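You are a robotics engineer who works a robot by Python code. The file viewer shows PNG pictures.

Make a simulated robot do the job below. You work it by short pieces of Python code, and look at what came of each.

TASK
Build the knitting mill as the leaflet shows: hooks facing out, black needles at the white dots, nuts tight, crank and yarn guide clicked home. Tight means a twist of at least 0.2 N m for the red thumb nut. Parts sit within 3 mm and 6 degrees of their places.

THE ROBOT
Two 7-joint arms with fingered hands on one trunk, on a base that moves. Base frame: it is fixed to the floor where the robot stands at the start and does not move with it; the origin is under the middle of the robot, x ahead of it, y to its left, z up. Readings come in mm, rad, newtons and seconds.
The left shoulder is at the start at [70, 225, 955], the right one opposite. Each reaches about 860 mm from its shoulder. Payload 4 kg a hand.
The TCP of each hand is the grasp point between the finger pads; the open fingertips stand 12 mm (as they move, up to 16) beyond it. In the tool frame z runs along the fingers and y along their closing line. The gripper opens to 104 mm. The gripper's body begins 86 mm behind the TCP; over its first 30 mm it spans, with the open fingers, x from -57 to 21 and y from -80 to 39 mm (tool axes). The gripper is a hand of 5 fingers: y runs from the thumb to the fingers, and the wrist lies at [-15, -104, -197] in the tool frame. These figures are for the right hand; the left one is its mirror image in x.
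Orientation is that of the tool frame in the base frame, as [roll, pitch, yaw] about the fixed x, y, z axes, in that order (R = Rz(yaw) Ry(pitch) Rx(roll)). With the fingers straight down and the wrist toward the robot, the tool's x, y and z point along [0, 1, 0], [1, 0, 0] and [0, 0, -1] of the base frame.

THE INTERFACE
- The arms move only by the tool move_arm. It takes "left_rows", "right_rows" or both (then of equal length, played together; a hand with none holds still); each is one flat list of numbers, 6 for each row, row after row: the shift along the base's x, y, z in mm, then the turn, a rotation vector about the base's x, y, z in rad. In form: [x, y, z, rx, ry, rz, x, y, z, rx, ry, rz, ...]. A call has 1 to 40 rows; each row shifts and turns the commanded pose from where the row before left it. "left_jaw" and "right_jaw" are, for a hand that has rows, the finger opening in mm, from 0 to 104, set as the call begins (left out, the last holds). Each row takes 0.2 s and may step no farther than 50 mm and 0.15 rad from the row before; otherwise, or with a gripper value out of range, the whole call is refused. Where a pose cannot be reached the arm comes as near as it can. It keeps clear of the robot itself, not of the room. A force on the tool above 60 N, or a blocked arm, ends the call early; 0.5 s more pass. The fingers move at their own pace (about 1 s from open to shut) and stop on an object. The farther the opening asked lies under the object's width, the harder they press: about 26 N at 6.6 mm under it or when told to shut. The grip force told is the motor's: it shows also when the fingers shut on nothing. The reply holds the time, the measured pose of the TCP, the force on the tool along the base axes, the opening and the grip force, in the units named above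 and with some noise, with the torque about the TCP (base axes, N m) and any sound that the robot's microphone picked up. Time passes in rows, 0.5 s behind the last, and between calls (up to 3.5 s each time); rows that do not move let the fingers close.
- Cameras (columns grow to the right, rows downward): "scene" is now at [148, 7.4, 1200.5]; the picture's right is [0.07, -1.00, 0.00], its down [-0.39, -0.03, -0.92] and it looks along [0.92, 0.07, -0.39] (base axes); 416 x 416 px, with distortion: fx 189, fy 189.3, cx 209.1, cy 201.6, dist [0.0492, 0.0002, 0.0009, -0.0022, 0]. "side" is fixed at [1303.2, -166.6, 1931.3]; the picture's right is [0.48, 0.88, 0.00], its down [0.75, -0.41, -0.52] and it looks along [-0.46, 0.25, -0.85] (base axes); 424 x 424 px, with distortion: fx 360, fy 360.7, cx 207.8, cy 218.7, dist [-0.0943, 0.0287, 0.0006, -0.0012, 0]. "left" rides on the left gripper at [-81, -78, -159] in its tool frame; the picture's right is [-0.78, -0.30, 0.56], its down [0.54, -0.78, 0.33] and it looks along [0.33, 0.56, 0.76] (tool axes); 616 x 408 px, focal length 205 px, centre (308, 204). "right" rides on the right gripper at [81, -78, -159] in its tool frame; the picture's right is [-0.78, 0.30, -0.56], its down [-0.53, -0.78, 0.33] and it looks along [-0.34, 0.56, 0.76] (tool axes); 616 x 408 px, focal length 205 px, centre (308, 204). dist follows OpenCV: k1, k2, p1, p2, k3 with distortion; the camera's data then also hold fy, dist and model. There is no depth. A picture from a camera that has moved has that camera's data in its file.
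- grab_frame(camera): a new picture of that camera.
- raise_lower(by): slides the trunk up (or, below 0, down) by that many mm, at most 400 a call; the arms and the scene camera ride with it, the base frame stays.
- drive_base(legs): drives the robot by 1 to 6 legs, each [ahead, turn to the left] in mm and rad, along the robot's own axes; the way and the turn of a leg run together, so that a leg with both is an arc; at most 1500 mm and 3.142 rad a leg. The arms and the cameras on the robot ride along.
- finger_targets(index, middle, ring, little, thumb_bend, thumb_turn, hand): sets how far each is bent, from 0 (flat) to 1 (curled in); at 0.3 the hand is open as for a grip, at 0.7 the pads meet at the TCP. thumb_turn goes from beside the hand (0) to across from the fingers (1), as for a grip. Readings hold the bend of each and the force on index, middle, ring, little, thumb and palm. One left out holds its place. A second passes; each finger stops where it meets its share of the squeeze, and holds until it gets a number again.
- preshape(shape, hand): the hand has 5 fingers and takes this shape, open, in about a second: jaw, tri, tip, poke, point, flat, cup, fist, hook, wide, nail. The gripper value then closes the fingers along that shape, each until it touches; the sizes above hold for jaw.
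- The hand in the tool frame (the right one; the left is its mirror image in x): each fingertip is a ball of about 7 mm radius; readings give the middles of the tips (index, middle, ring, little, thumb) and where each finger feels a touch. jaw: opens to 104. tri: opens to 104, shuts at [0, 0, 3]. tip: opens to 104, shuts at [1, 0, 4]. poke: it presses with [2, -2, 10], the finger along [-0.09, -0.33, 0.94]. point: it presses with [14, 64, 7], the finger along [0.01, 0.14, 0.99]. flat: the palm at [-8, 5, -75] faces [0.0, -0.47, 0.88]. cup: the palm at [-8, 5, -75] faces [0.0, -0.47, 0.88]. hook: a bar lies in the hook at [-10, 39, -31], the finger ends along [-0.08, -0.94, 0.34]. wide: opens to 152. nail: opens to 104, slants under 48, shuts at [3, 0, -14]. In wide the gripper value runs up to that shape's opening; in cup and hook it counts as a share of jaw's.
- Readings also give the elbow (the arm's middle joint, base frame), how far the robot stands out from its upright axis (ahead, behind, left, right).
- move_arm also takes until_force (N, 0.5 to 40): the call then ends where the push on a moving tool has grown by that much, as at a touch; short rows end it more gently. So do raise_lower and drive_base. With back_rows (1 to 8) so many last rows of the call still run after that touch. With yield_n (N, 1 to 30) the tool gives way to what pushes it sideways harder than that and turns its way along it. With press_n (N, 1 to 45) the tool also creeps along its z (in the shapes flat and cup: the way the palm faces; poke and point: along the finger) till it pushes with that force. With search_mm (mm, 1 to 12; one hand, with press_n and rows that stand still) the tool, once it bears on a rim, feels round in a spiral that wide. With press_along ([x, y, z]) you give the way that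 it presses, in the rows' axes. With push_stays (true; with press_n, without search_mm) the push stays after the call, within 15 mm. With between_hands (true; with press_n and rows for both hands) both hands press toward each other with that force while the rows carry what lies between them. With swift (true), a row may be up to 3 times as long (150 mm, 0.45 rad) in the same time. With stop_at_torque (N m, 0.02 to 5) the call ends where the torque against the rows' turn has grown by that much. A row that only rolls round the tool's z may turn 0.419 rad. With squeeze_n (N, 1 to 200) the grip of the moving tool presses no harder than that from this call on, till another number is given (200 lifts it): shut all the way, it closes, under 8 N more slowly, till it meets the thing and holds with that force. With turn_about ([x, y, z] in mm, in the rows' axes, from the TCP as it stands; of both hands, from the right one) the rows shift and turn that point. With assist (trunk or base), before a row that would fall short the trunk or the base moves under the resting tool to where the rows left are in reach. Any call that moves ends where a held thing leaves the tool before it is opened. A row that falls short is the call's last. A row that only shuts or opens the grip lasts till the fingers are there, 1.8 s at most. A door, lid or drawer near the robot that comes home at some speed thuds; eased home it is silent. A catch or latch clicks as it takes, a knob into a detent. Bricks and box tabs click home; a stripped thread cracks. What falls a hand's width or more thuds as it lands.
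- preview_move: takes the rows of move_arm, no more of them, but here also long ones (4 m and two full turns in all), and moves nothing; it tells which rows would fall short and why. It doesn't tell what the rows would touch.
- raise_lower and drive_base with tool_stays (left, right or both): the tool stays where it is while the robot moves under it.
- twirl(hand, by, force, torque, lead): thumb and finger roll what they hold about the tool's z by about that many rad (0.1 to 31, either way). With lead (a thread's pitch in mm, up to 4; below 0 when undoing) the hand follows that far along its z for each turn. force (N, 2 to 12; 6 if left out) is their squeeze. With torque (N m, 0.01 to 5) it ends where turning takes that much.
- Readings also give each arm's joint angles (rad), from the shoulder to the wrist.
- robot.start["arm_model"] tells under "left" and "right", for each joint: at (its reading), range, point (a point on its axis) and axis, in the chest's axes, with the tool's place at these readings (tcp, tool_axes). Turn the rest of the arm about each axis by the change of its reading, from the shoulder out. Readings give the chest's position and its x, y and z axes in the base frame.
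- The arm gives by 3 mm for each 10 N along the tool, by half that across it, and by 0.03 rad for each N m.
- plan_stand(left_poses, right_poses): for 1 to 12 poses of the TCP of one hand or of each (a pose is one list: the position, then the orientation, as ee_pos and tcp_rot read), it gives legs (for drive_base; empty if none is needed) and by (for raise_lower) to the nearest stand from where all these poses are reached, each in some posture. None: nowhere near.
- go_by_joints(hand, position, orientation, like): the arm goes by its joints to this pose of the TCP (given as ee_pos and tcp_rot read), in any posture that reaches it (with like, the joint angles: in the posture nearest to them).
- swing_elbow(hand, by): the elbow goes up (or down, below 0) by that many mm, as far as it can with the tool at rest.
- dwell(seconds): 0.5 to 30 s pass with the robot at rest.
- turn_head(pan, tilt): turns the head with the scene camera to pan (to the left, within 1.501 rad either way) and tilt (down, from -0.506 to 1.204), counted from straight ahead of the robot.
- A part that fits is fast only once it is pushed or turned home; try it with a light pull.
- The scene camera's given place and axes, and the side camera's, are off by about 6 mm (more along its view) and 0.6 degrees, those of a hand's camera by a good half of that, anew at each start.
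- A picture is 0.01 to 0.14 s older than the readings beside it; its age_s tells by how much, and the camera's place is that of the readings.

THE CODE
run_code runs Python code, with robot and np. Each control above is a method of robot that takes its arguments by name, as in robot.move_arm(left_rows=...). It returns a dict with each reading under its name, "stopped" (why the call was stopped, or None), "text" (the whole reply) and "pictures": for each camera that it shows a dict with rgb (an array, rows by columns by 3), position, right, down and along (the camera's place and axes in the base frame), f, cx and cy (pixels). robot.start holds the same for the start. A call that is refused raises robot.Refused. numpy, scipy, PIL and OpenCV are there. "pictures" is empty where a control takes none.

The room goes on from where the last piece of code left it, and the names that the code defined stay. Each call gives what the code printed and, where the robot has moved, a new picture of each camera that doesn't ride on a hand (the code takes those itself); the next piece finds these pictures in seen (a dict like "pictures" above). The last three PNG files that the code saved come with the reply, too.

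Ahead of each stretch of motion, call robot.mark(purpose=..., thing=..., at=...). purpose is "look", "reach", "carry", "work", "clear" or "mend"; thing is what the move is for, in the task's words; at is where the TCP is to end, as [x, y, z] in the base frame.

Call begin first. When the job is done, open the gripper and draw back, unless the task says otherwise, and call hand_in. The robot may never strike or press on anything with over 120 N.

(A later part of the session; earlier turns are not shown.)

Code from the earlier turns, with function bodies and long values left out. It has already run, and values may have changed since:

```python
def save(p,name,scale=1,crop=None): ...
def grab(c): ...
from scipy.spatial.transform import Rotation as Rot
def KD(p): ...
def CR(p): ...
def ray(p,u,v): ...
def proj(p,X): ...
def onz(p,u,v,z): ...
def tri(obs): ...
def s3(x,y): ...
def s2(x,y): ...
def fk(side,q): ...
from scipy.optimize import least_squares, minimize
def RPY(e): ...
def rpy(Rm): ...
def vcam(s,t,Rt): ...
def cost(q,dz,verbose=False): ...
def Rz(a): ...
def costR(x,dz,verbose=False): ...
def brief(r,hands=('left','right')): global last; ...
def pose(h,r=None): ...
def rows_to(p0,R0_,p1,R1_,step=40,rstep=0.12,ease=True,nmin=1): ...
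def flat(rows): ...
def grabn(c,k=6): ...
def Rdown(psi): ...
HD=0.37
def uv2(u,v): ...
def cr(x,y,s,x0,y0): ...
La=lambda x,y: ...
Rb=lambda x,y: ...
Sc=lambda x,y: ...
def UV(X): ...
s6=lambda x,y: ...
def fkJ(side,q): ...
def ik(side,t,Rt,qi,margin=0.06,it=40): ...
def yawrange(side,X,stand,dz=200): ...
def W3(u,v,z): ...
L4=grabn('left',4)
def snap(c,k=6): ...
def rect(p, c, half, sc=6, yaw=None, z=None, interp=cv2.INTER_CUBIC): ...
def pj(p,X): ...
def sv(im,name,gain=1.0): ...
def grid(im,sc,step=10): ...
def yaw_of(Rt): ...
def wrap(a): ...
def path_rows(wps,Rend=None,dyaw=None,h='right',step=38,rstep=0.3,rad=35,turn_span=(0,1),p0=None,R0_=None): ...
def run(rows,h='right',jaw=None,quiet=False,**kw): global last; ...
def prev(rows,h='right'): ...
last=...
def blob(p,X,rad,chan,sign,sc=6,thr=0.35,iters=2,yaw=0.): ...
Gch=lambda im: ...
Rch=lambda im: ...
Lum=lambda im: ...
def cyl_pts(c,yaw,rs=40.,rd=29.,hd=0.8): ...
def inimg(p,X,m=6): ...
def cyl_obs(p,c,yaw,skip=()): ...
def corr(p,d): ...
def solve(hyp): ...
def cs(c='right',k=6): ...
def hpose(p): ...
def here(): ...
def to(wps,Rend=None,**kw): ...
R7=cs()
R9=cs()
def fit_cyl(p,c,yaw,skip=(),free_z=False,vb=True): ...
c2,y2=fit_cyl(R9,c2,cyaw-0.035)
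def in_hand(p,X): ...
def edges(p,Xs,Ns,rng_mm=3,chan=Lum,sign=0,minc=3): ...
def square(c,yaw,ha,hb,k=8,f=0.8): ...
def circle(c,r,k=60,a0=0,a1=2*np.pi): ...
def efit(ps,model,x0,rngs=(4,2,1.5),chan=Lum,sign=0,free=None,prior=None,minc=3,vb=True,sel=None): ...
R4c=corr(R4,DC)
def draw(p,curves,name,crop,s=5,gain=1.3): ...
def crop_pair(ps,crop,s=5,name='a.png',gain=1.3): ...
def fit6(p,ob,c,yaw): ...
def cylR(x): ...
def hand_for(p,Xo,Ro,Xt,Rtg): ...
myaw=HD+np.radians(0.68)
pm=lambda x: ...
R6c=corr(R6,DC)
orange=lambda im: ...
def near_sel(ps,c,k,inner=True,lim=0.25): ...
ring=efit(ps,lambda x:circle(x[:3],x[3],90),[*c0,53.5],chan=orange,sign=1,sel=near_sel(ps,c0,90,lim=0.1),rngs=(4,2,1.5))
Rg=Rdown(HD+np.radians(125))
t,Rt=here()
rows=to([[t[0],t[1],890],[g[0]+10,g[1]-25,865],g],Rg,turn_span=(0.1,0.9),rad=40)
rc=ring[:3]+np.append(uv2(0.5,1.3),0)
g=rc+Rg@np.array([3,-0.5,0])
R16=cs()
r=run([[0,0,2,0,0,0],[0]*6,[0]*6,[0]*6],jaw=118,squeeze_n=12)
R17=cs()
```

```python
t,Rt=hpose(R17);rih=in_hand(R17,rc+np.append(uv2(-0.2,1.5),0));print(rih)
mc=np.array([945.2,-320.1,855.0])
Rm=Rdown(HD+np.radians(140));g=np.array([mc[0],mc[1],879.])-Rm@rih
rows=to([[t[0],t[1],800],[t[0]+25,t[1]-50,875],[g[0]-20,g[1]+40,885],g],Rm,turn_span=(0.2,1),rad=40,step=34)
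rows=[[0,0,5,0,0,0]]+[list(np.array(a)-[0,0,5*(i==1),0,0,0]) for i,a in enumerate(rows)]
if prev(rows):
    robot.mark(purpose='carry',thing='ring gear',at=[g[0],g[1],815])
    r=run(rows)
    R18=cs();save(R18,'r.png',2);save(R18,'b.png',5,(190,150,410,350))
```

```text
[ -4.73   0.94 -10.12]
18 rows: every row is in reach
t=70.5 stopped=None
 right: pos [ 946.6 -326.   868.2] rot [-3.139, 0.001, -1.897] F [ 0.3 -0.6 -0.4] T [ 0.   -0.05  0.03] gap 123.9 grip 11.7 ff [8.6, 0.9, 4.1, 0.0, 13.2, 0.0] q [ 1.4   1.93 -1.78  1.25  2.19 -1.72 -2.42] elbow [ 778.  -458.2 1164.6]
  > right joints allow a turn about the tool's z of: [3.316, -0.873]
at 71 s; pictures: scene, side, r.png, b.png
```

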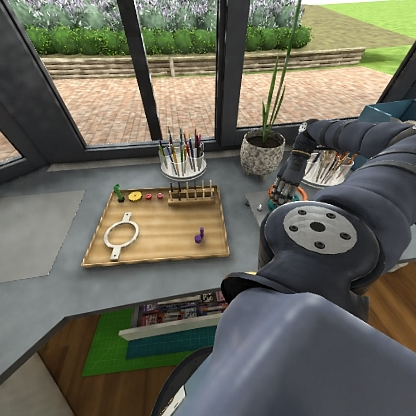

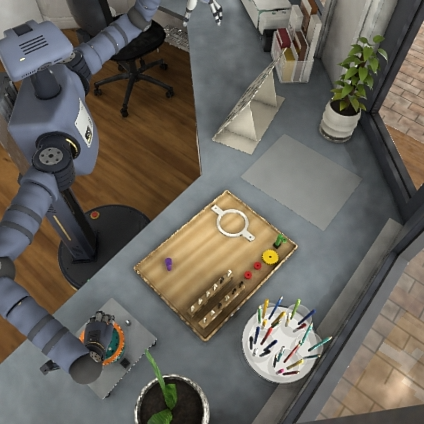

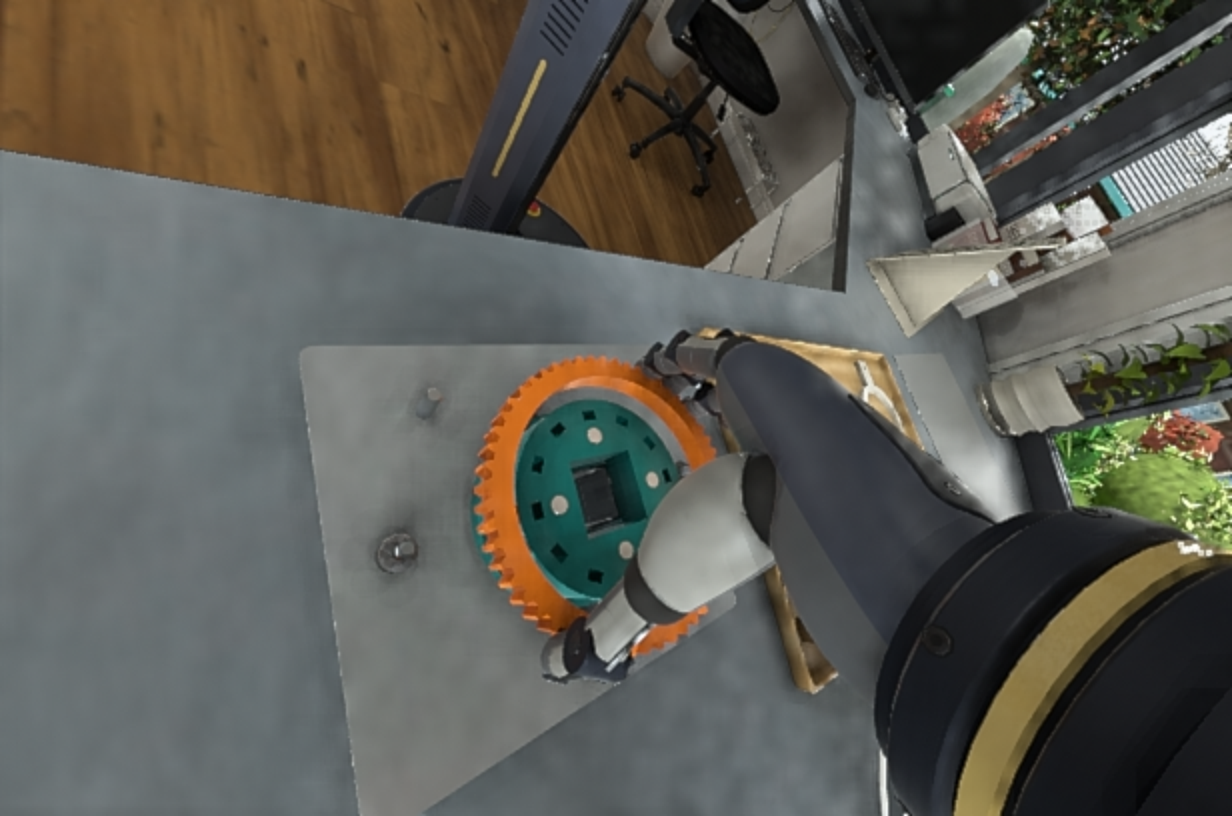

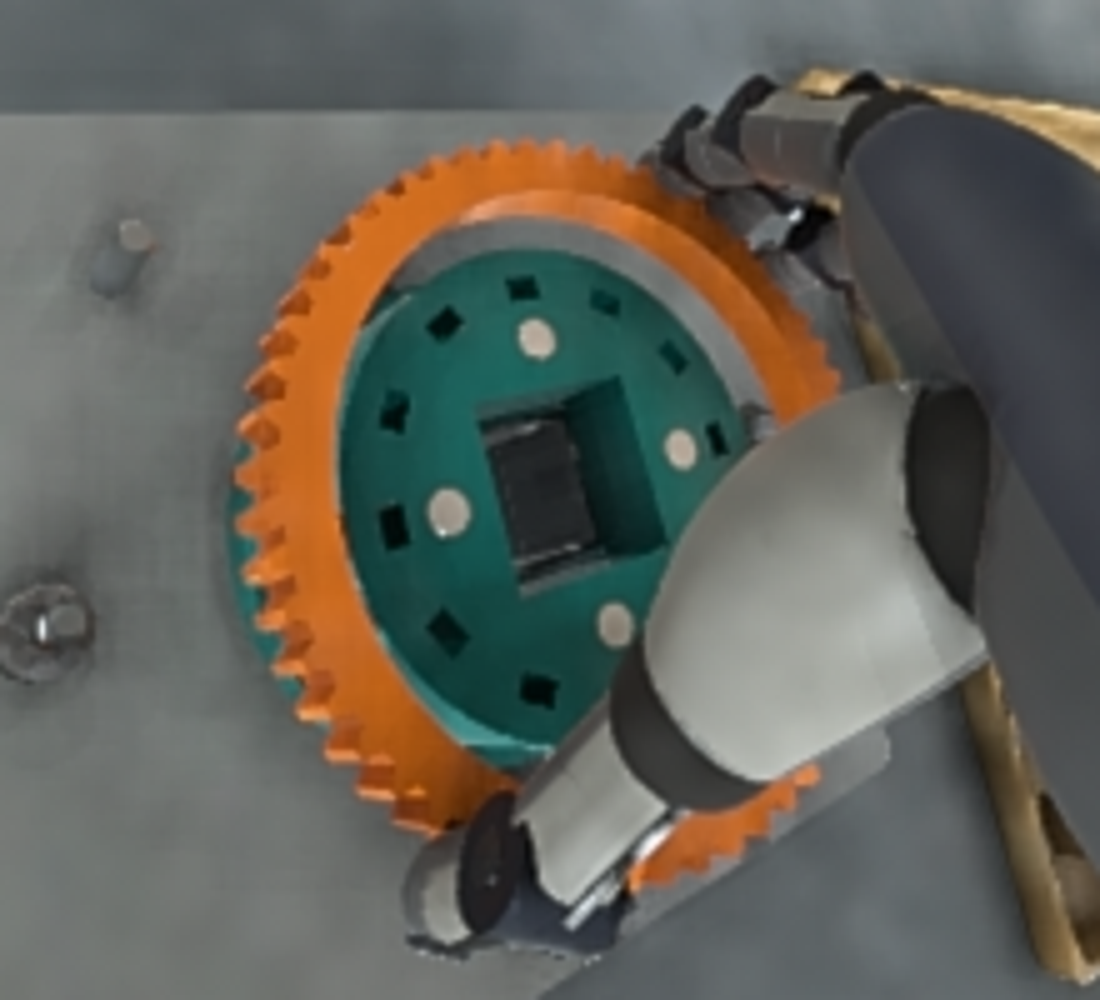

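```python
def curve_d(p,X,uv):
    q=pj(p,X);d=[]
    for u in np.atleast_2d(uv):
        i=np.argmin(np.sum((q-u)**2,1));t=q[min(i+1,len(q)-1)]-q[max(i-1,0)];t/=np.linalg.norm(t);d.append(np.cross(np.append(t,0),np.append(u-q[i],0))[2])
    return np.array(d)
def circ3(c,rx,ry,r,dz=0,k=360):
    a=np.linspace(0,2*np.pi,k);Rm_=Rot.from_rotvec([rx,ry,0]).as_matrix()
    return np.column_stack([r*np.cos(a),r*np.sin(a),np.full(k,float(dz))])@Rm_.T+c
def px(L_,s,x0,y0): return np.array([cr(a,b,s,x0,y0) for a,b in L_])
top=px([(340,470),(343,400),(362,320),(390,275),(345,545),(372,620),(420,700),(470,748),(470,208),(520,193),(580,195),(640,215),(700,262),(745,320)],5,190,150)
bot=px([(470,222),(520,214),(580,222),(640,252),(700,310),(745,375),(765,412)],5,190,150)
tips=px([(528,140),(497,142),(560,143),(465,147),(820,775),(800,808),(770,835),(735,855),(695,872),(660,884),(828,345),(840,378)],5,190,150)
def f(x): return np.concatenate([curve_d(R18,circ3(x[:3],x[3],x[4],54.6),top),curve_d(R18,circ3(x[:3],x[3],x[4],54.6,-12),bot),0.5*curve_d(R18,circ3(x[:3],x[3],x[4],66.8),tips)])
o=least_squares(f,[mc[0],mc[1],879,0,0],x_scale=[1,1,1,.01,.01],loss='soft_l1',f_scale=.4);rp=o.x;print(rp[:3],np.degrees(rp[3:]),o.fun.round(1),in_hand(R18,rp[:3]))
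cm,ym=fit_cyl(R18,mc,myaw,skip=(0,1,2),free_z=True)
draw(R18,[circ3(rp[:3],rp[3],rp[4],a,b,120) for a,b in ((54.6,0),(54.6,-12),(66.8,0))],'a.png',(220,165,375,335),7)
print(last['right_fingertips'])
```

```text
[ 946.86 -322.36  875.32] [-1.52 -1.68] [-0.8 -0.7  0.2 -0.1  0.3  0.1  0.3 -0.   0.2  0.3  0.1 -0.1 -1.4 -2.5  0.1  0.5  0.8  0.5 -0.4 -0.3  0.3 -0.4 -0.5 -0.4 -0.4  0.4  0.7  0.4 -0.2 -0.6 -0.5
  1.   0.7] [-3.62  0.29 -8.52]
cyl [ 944.53 -319.12  854.62] UV [ 765.21 -639.08  854.62] yaw 0.14 n 13 med res 0.09 max 0.83
[[5.8, 69.7, -2.6], [-11.4, 69.3, -3.2], [-28.2, 63.6, -2.9], [-42.8, 60.5, -22.3], [-0.1, -69.5, -3.5]]
at 71 s; pictures: a.png
```

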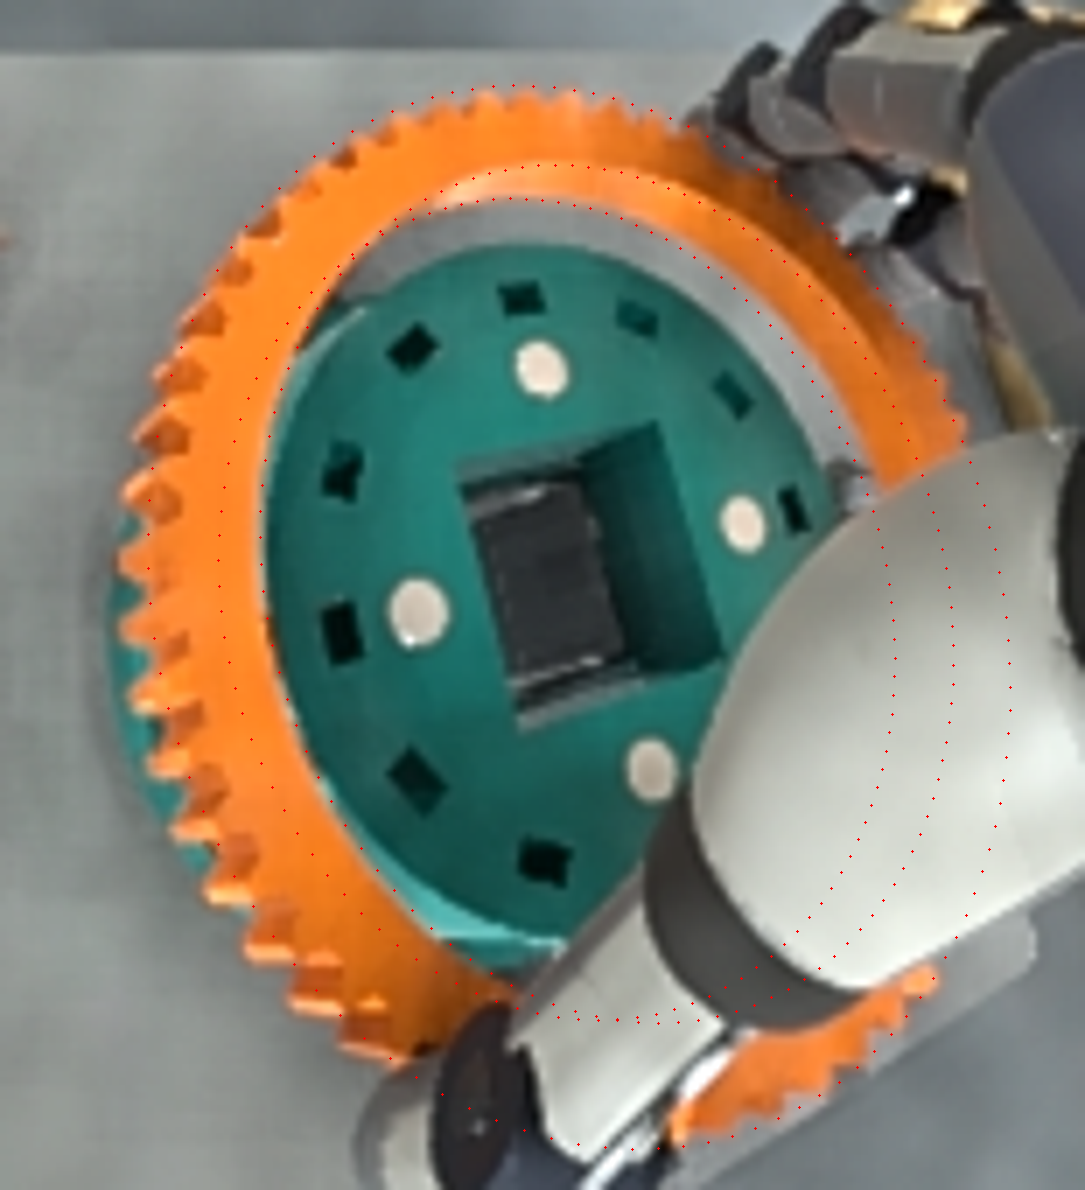

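```python
Ro=Rot.from_rotvec([rp[3]*.8,rp[4]*.8,0]).as_matrix()
tg,Rg=hand_for(R18,rp[:3],Ro,[cm[0],cm[1],866],np.eye(3))
r=run(to([tg],Rg,step=6),quiet=True)
r=run([[0,0,-5,0,0,0]]*7,until_force=2.5)
R19=cs();save(R19,'b.png',5,(190,150,410,350));print(hpose(R19)[0],last['right_fingertips'])
```

```text
t=73.2 stopped=None
 right: pos [ 943.5 -319.5  823. ] rot [3.12, 0.009, -1.897] F [ 0.3 -0.6  0. ] T [-0.01 -0.01  0.03] gap 123.4 grip 11.5 ff [9.6, 0.7, 4.0, 0.0, 14.5, 0.0] q [ 1.41  1.87 -1.96  1.19  2.27 -1.61 -2.5 ] elbow [ 787.2 -439.4 1155.8]
  > right joints allow a turn about the tool's z of: [2.793, -0.873]
[ 942.56 -320.14  824.17] [[5.8, 69.7, -2.6], [-11.4, 69.3, -3.2], [-27.3, 64.3, -1.7], [-42.8, 60.5, -22.3], [-0.1, -69.5, -3.5]]
at 73 s; pictures: scene, side, b.png
```

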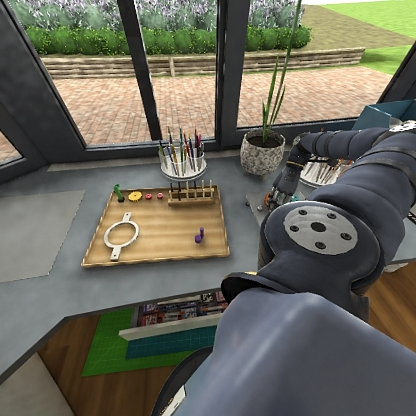

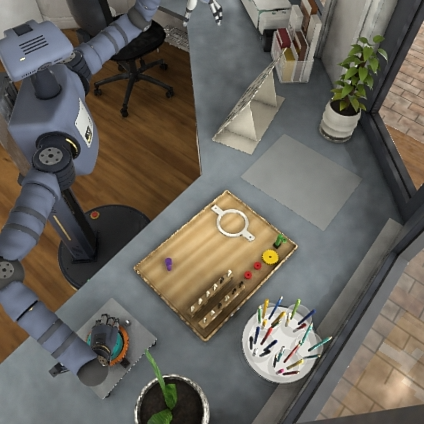

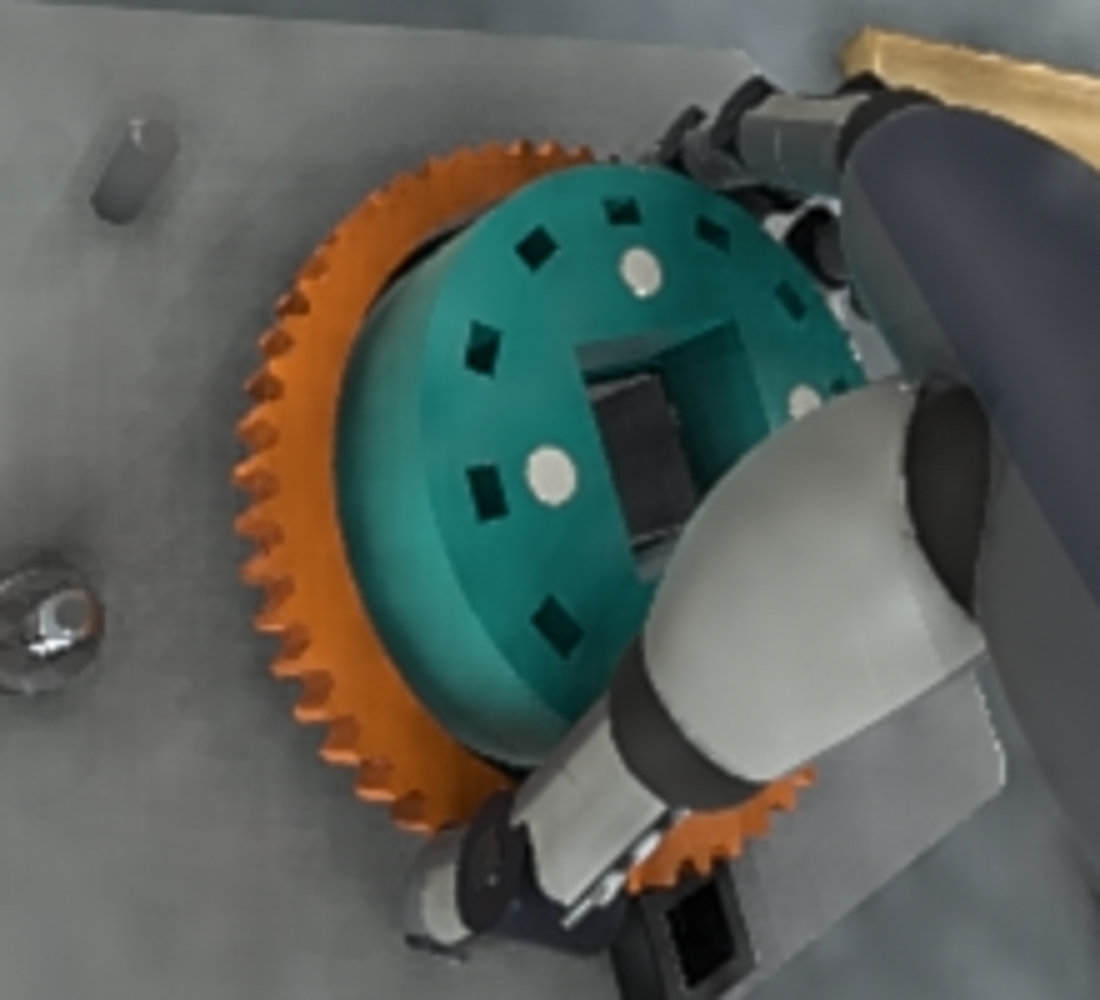

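```python
t18,Rt18=hpose(R18);t19,Rt19=hpose(R19);D=Rt19@Rt18.T
rp19=np.concatenate([t19+D@(rp[:3]-t18),Rot.from_matrix(D@Rot.from_rotvec([rp[3],rp[4],0]).as_matrix()).as_rotvec()[:2]])
top=px([(335,470),(341,400),(360,320),(390,275),(430,232),(342,545),(370,620),(418,698),(470,748)],5,190,150)
tips=px([(528,140),(497,142),(560,143),(465,147),(815,775),(797,808),(768,835),(735,857),(697,875),(660,886)],5,190,150)
def f(x): return np.concatenate([curve_d(R19,circ3(x[:3],x[3],x[4],54.6),top),0.5*curve_d(R19,circ3(x[:3],x[3],x[4],66.8),tips),(x[2:]-rp19[2:])*[0.6,20,20]])
o=least_squares(f,rp19,x_scale=[1,1,1,.01,.01],loss='soft_l1',f_scale=.4);rq=o.x;print(rp19,rq[:3],np.degrees(rq[3:]),o.fun.round(1))
cm2,ym2=fit_cyl(R19,cm,ym,skip=(0,1,2,11,3,12),free_z=True)
print('offset',cm2[:2]-rq[:2])
```

```text
[ 943.61 -316.76  832.73   -0.01   -0.01] [ 943.59 -316.64  832.21] [ 0.18 -0.86] [-0.3 -0.7  0.3 -0.2  0.3  0.4  0.1  0.1 -0.1 -0.1 -0.2 -0.1 -0.2 -0.2  0.4  0.2 -0.1 -0.2 -0.3 -0.3  0.3 -0.1]
cyl [ 944.19 -319.82  856.44] UV [ 764.64 -639.61  856.44] yaw 0.38 n 10 med res 0.15 max 0.55
offset [ 0.59 -3.18]
at 73 s; pictures: none, as the robot has not moved
```

```python
r=run([[0.5,-2.6,-1,0,0,0],[0,0,-2,0,0,0]]+[[0,0,-4,0,0,0]]*4,until_force=2.5)
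R20=cs();save(R20,'b.png',5,(190,150,410,350));print(hpose(R20)[0],last['right_fingertips'])
```

```text
t=74.5 stopped=stopped in row 4 (right hand): the force on the tool changed by as much as was asked; the commanded pose now lies on the row's line, as far along as the tool got
 right: pos [ 944.3 -324.1  818. ] rot [3.12, 0.009, -1.897] F [-0.3 -0.4  0.3] T [ 0.   -0.02 -0.06] gap 123.2 grip 11.9 ff [9.1, 0.6, 4.1, 0.0, 13.7, 0.0] q [ 1.41  1.86 -1.98  1.17  2.29 -1.6  -2.52] elbow [ 789.1 -436.9 1155.3]
  > right joints allow a turn about the tool's z of: [2.793, -0.873]
  > stopped in row 4 (right hand): the force on the tool changed by as much as was asked; the commanded pose now lies on the row's line, as far along as the tool got
[ 944.31 -324.31  818.71] [[5.8, 69.7, -2.6], [-11.4, 69.3, -3.2], [-27.6, 64.3, -2.3], [-42.8, 60.5, -22.3], [-0.1, -69.5, -3.5]]
at 75 s; pictures: scene, side, b.png
```

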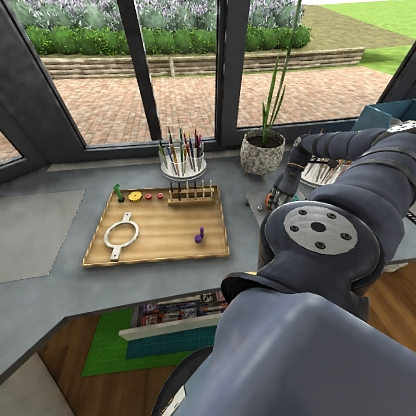

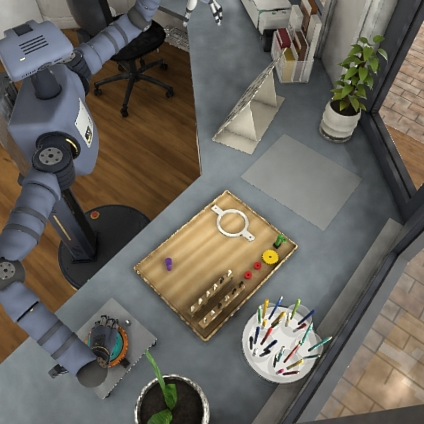

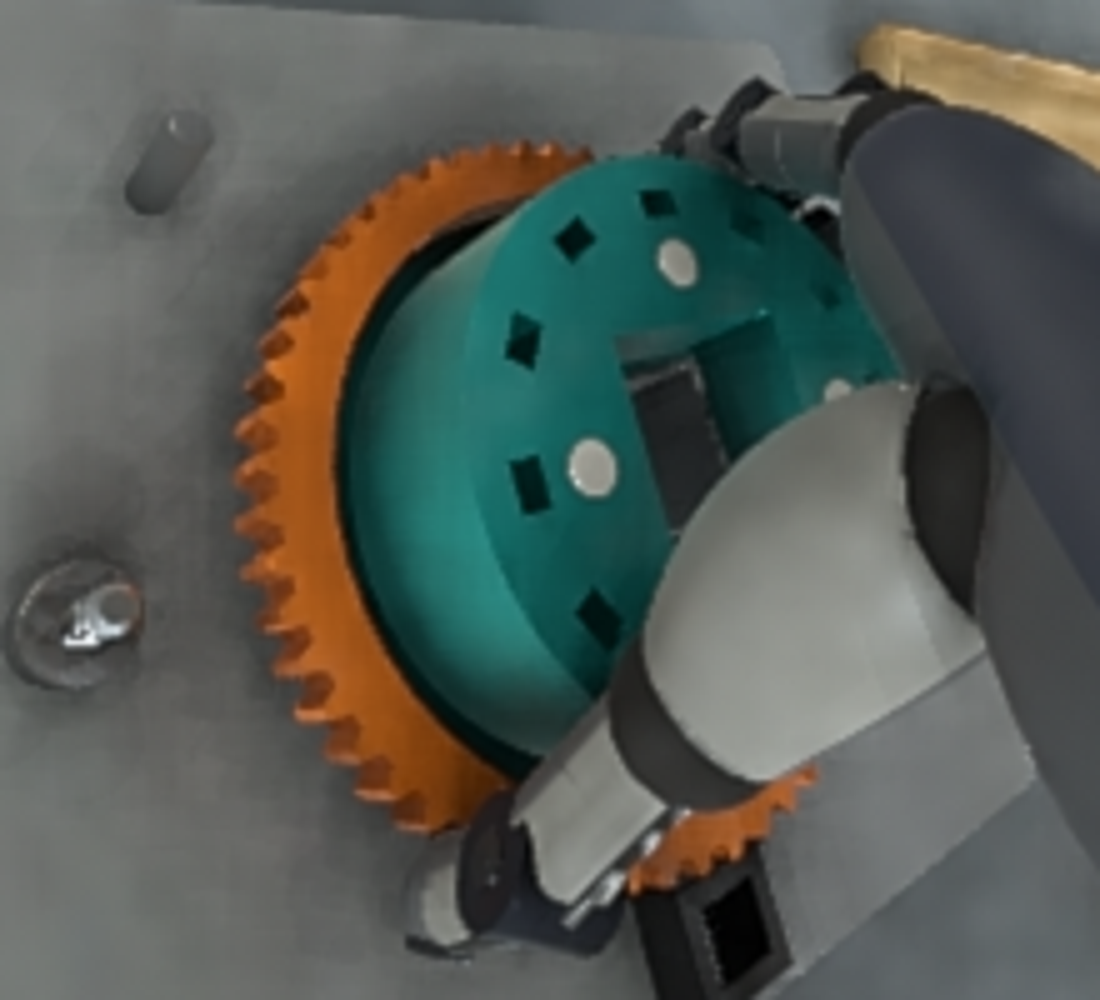

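```python
def carry_pose(pa,pb,x):
    ta,Ra=hpose(pa);tb,Rb_=hpose(pb);D=Rb_@Ra.T
    return np.concatenate([tb+D@(x[:3]-ta),Rot.from_matrix(D@Rot.from_rotvec([x[3],x[4],0]).as_matrix()).as_rotvec()[:2]])
rp20=carry_pose(R19,R20,rq)
cm3,ym3=fit_cyl(R20,cm2,ym2,skip=(0,1,2,11,3,12,13),free_z=True)
print(rp20,'offset',cm3[:2]-rp20[:2],'dz',cm3[2]-rp20[2])
# calibrate the rim radius on the free-standing cylinder, then use it here
rim=efit([R9],lambda x:circle(x[:3],x[3],90),[*c2,48.7],chan=lambda im:im[...,1]-im[...,0],sign=-1,rngs=(2,1.5),free=[3],sel=near_sel([R9],c2,90,False,0.0));print('rim',rim)
draw(R20,[circle(cm3,48.9,120)[0],circle(cm3-[0,0,40],48.9,120)[0],circle(cm3-[0,0,40],54,120)[0],circ3(rp20[:3],rp20[3],rp20[4],54.6,0,120)],'a.png',(225,165,385,335),7,1.8)
for nm,p in (('18',R18),('19',R19),('20',R20)):
    a=efit([p],pm,[*W3(763,-639.4,803.8),myaw,103.3,115.6],sign=-1,minc=2,free=[0,1,2,3],vb=False);print(nm,a[:3],np.degrees(a[3]-HD))
```

```text
cyl [ 945.14 -320.25  856.13] UV [ 765.37 -640.36  856.13] yaw 0.38 n 9 med res 0.18 max 1.74
[ 945.33 -320.8   826.75    0.     -0.02] offset [-0.19  0.55] dz 29.383012463697355
  n [30] med 0.09 inl 29
rim [873.37  20.46 805.2   48.55]
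18 [ 941.86 -319.79  803.57] 0.7711900412776882
19 [ 941.24 -320.3   805.51] 0.5735565892040383
20 [ 942.37 -320.71  805.  ] 0.6515029187468587
at 75 s; pictures: a.png
```

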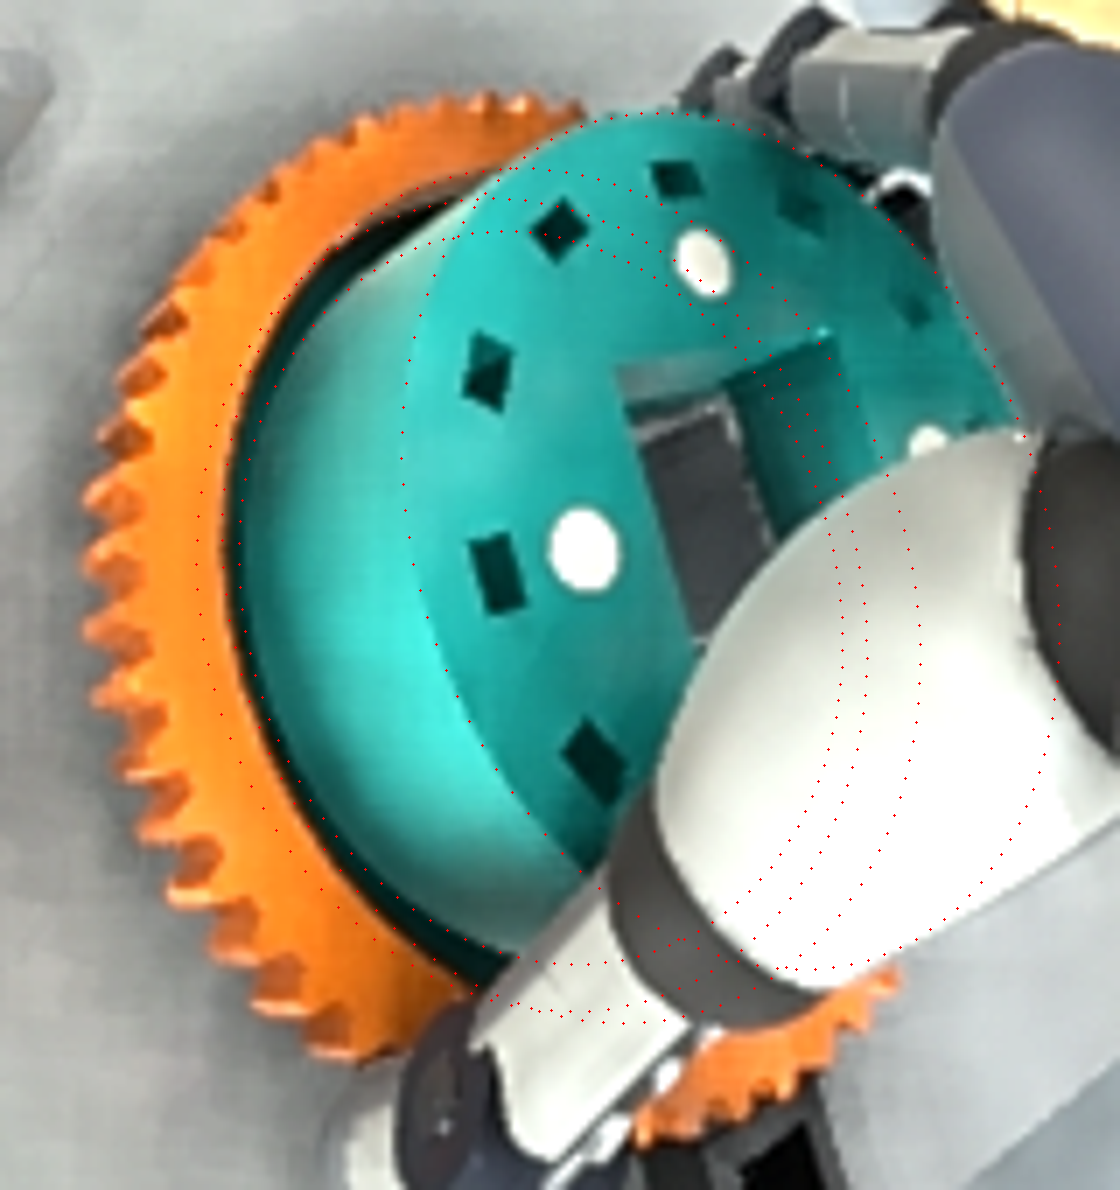

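```python
print([k for k in last if 'touch' in k],[last[k] for k in last if 'touch' in k])
robot.mark(purpose='clear',thing='ring gear',at=[944,-324,880])
r=run([[0]*6],jaw=139)
R21=cs();save(R21,'b.png',5,(190,150,410,350))
```

```text
['right_touch'] [[[5.2, 64.3, -6.5], [-9.9, 63.1, -3.1], [-25.2, 59.8, -4.2], None, [0.3, -63.8, -9.8]]]
t=75.5 stopped=None
 right: pos [ 944.4 -323.6  818. ] rot [3.12, 0.012, -1.899] F [ 1.6 -1.7  0.2] T [ 0.01  0.   -0.06] gap 140.5 grip 0.0 ff [0.0, 0.0, 0.0, 0.1, 1.5, 0.0] q [ 1.41  1.86 -1.98  1.17  2.29 -1.6  -2.52] elbow [ 789.1 -436.9 1155.3]
  > left_mean force: [0.24, 0.1, 0.1]
  > right_mean force: [0.62, -1.05, 0.66]
  > right joints allow a turn about the tool's z of: [2.793, -0.873]
at 76 s; pictures: scene, side, b.png
```

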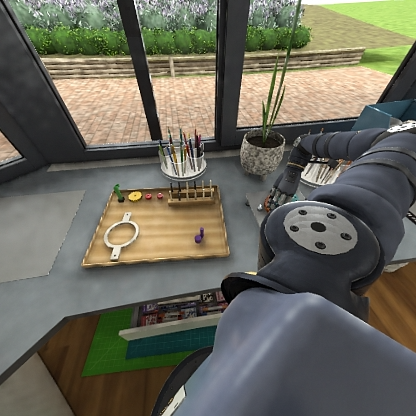

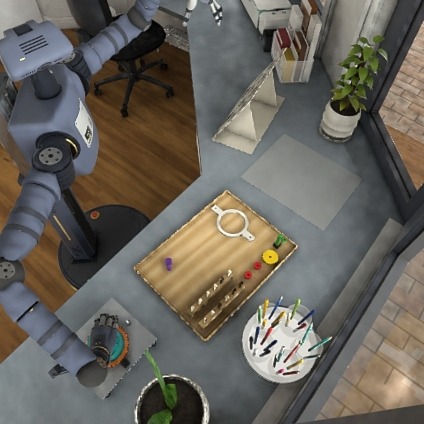

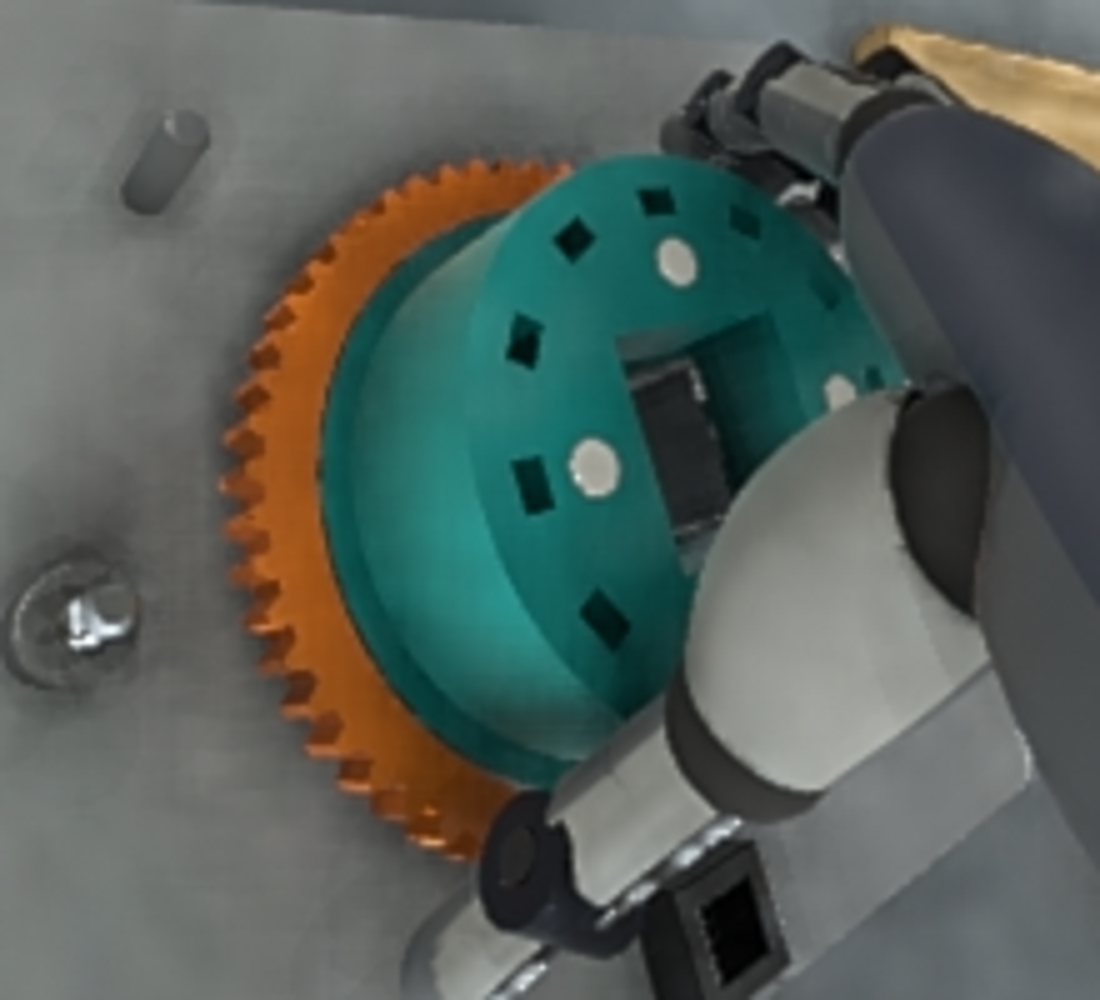

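```python
cP=W3(960,-70,767)
sv(np.vstack([grid(rect(p,cP,(125,60),5)*1.4,5) for p in (R4c,corr(L4,np.zeros(6)))]),'a.png')
crop_pair([R6c],(335,110,395,180),14,'b.png');crop_pair([R7],(345,110,405,180),14,'c.png')
```

```text
at 76 s; pictures: a.png, b.png, c.png
```

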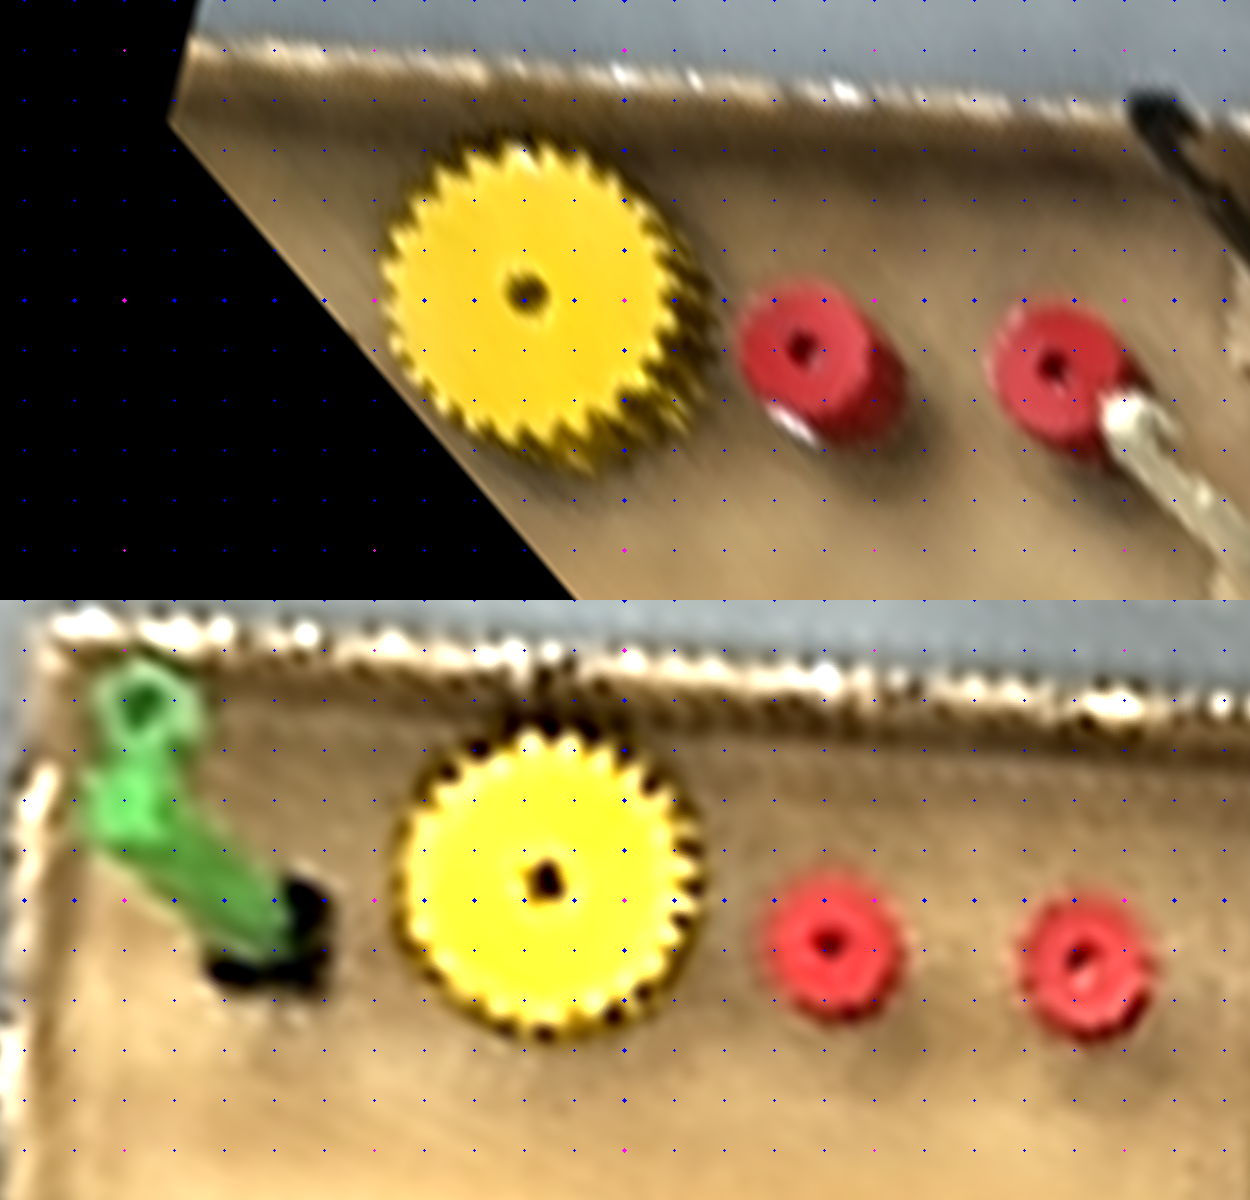

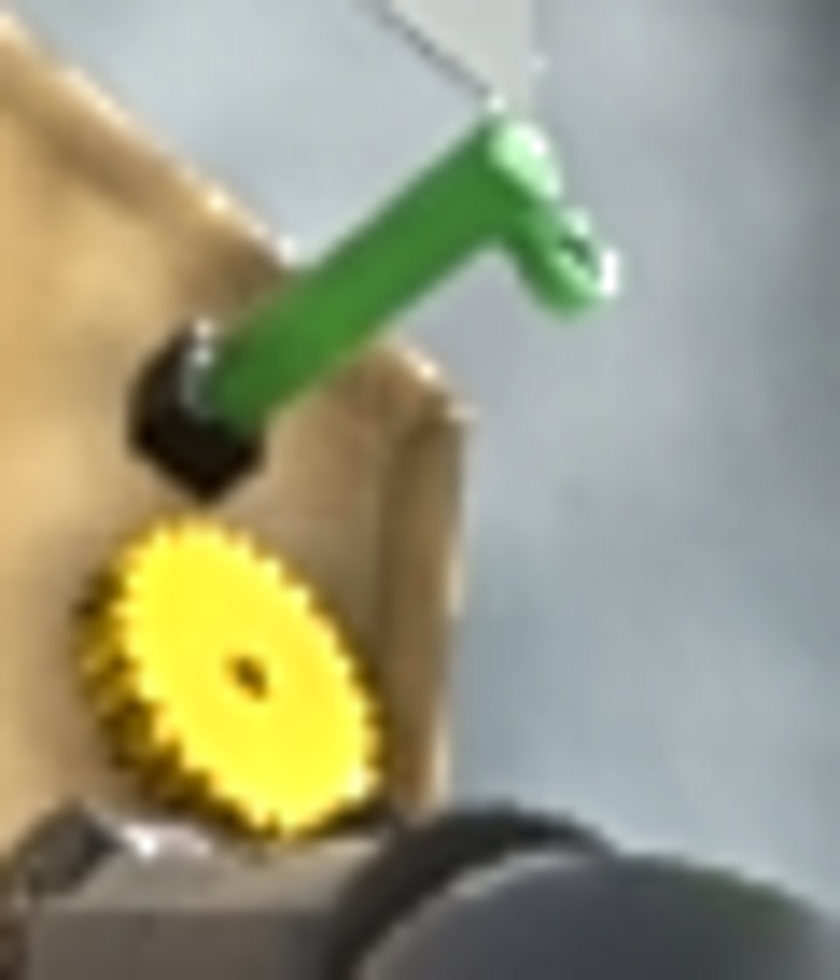

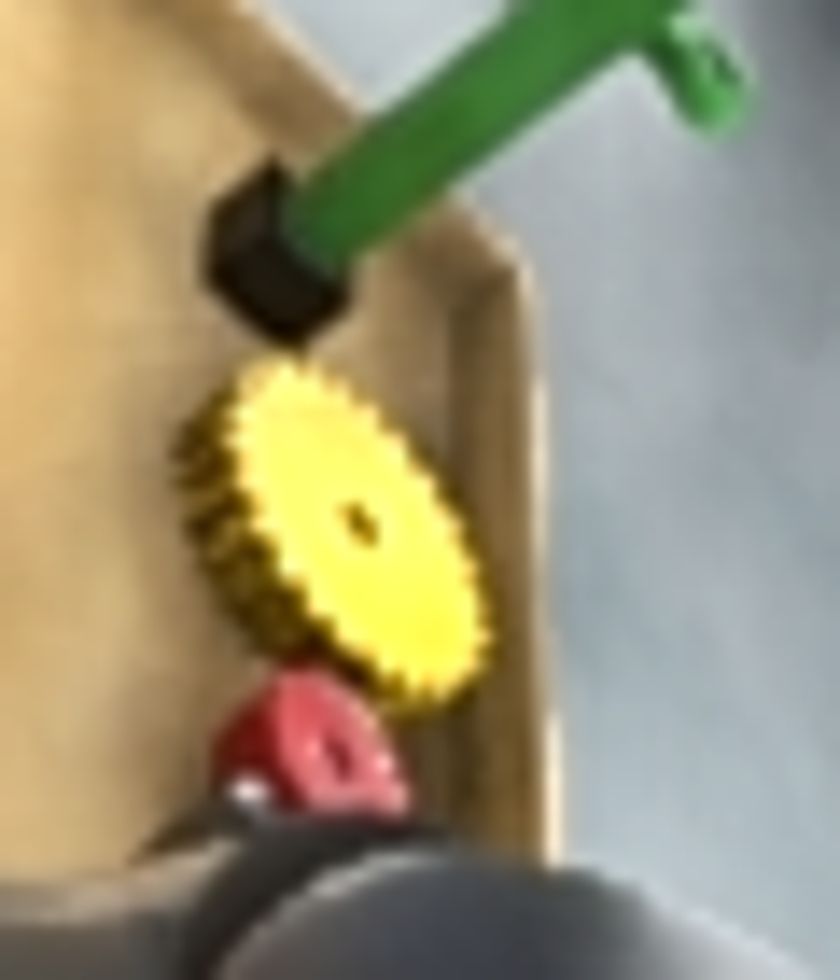

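```python
def Rtool(psi_deg,tilt_y=0.,tilt_x=0.):
    return Rdown(HD+np.radians(psi_deg))@Rot.from_euler('yx',[np.radians(tilt_y),np.radians(tilt_x)]).as_matrix()
pn=W3(961,-50.5,768)
Rg=Rtool(35,10);print('lean of the hand body (UV)',UV(-Rg[:,2]))
t,Rt=here()
rows=to([[t[0],t[1],895],W3(880,-300,905),W3(945,-68,850)],Rg,turn_span=(0.12,0.92),rad=45)
if prev(rows+to([pn-[0,0,5]],Rg)[:0]):
    rows2=path_rows([pn-[0,0,3]],Rg,p0=W3(945,-68,850),R0_=Rg)
    prev(rows+rows2)
```

```text
lean of the hand body (UV) [ 0.1  -0.14  0.98]
19 rows: every row is in reach
23 rows: every row is in reach
at 76 s; pictures: scene, side
```

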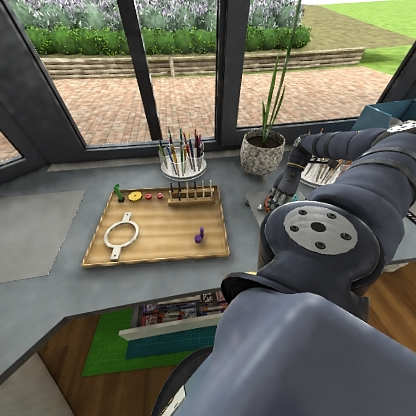

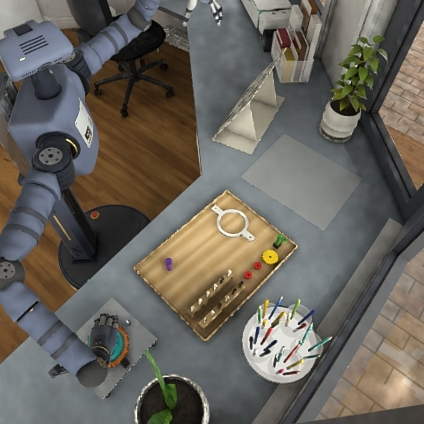

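```python
t,Rt=here()
r=run(to([[t[0],t[1],880]],step=25),quiet=True)
R22=cs()
robot.mark(purpose='reach',thing='pinion',at=[pn[0],pn[1],766])
r=robot.preshape(shape='tip',hand='right');last=r;print(r['right_fingertips'],r['right_bend'])
rows=to([W3(800,-540,900),W3(880,-280,895),W3(950,-66,850)],Rg,turn_span=(0.0,0.92),rad=60)
r=run(rows,jaw=68);print(r['right_fingertips'],r['right_bend'])
R23=cs();save(R23,'r.png',2);save(R22,'b.png',5,(190,150,410,350))
```

```text
[[0.6, 58.4, 1.7], [-8.9, -3.0, -45.1], [-24.9, -5.9, -49.8], [-36.2, -9.4, -57.4], [-0.2, -59.7, 0.7]] [0.3, 0.91, 0.92, 0.93, 0.29, 0.97]
t=82.8 stopped=None
 right: pos [908.9 282.  850.4] rot [-3.14, -0.172, 2.552] F [0.7 0.  0.9] T [0.   0.01 0.01] gap 69.8 grip 0.0 ff [0.0, 0.0, 0.2, 0.0, 0.1, 0.1] q [ 1.4   0.88 -1.64  1.15  1.33 -0.71  0.64] elbow [ 832.5 -131.2 1109.1]
  > right joints allow a turn about the tool's z of: [1.571, -0.873]
[[0.2, 39.8, 3.9], [-9.2, -2.6, -46.4], [-24.5, -7.0, -54.7], [-36.5, -7.9, -61.9], [-0.5, -41.2, 3.3]] [0.44, 0.93, 0.95, 0.96, 0.42, 1.0]
at 83 s; pictures: scene, side, r.png, b.png
```

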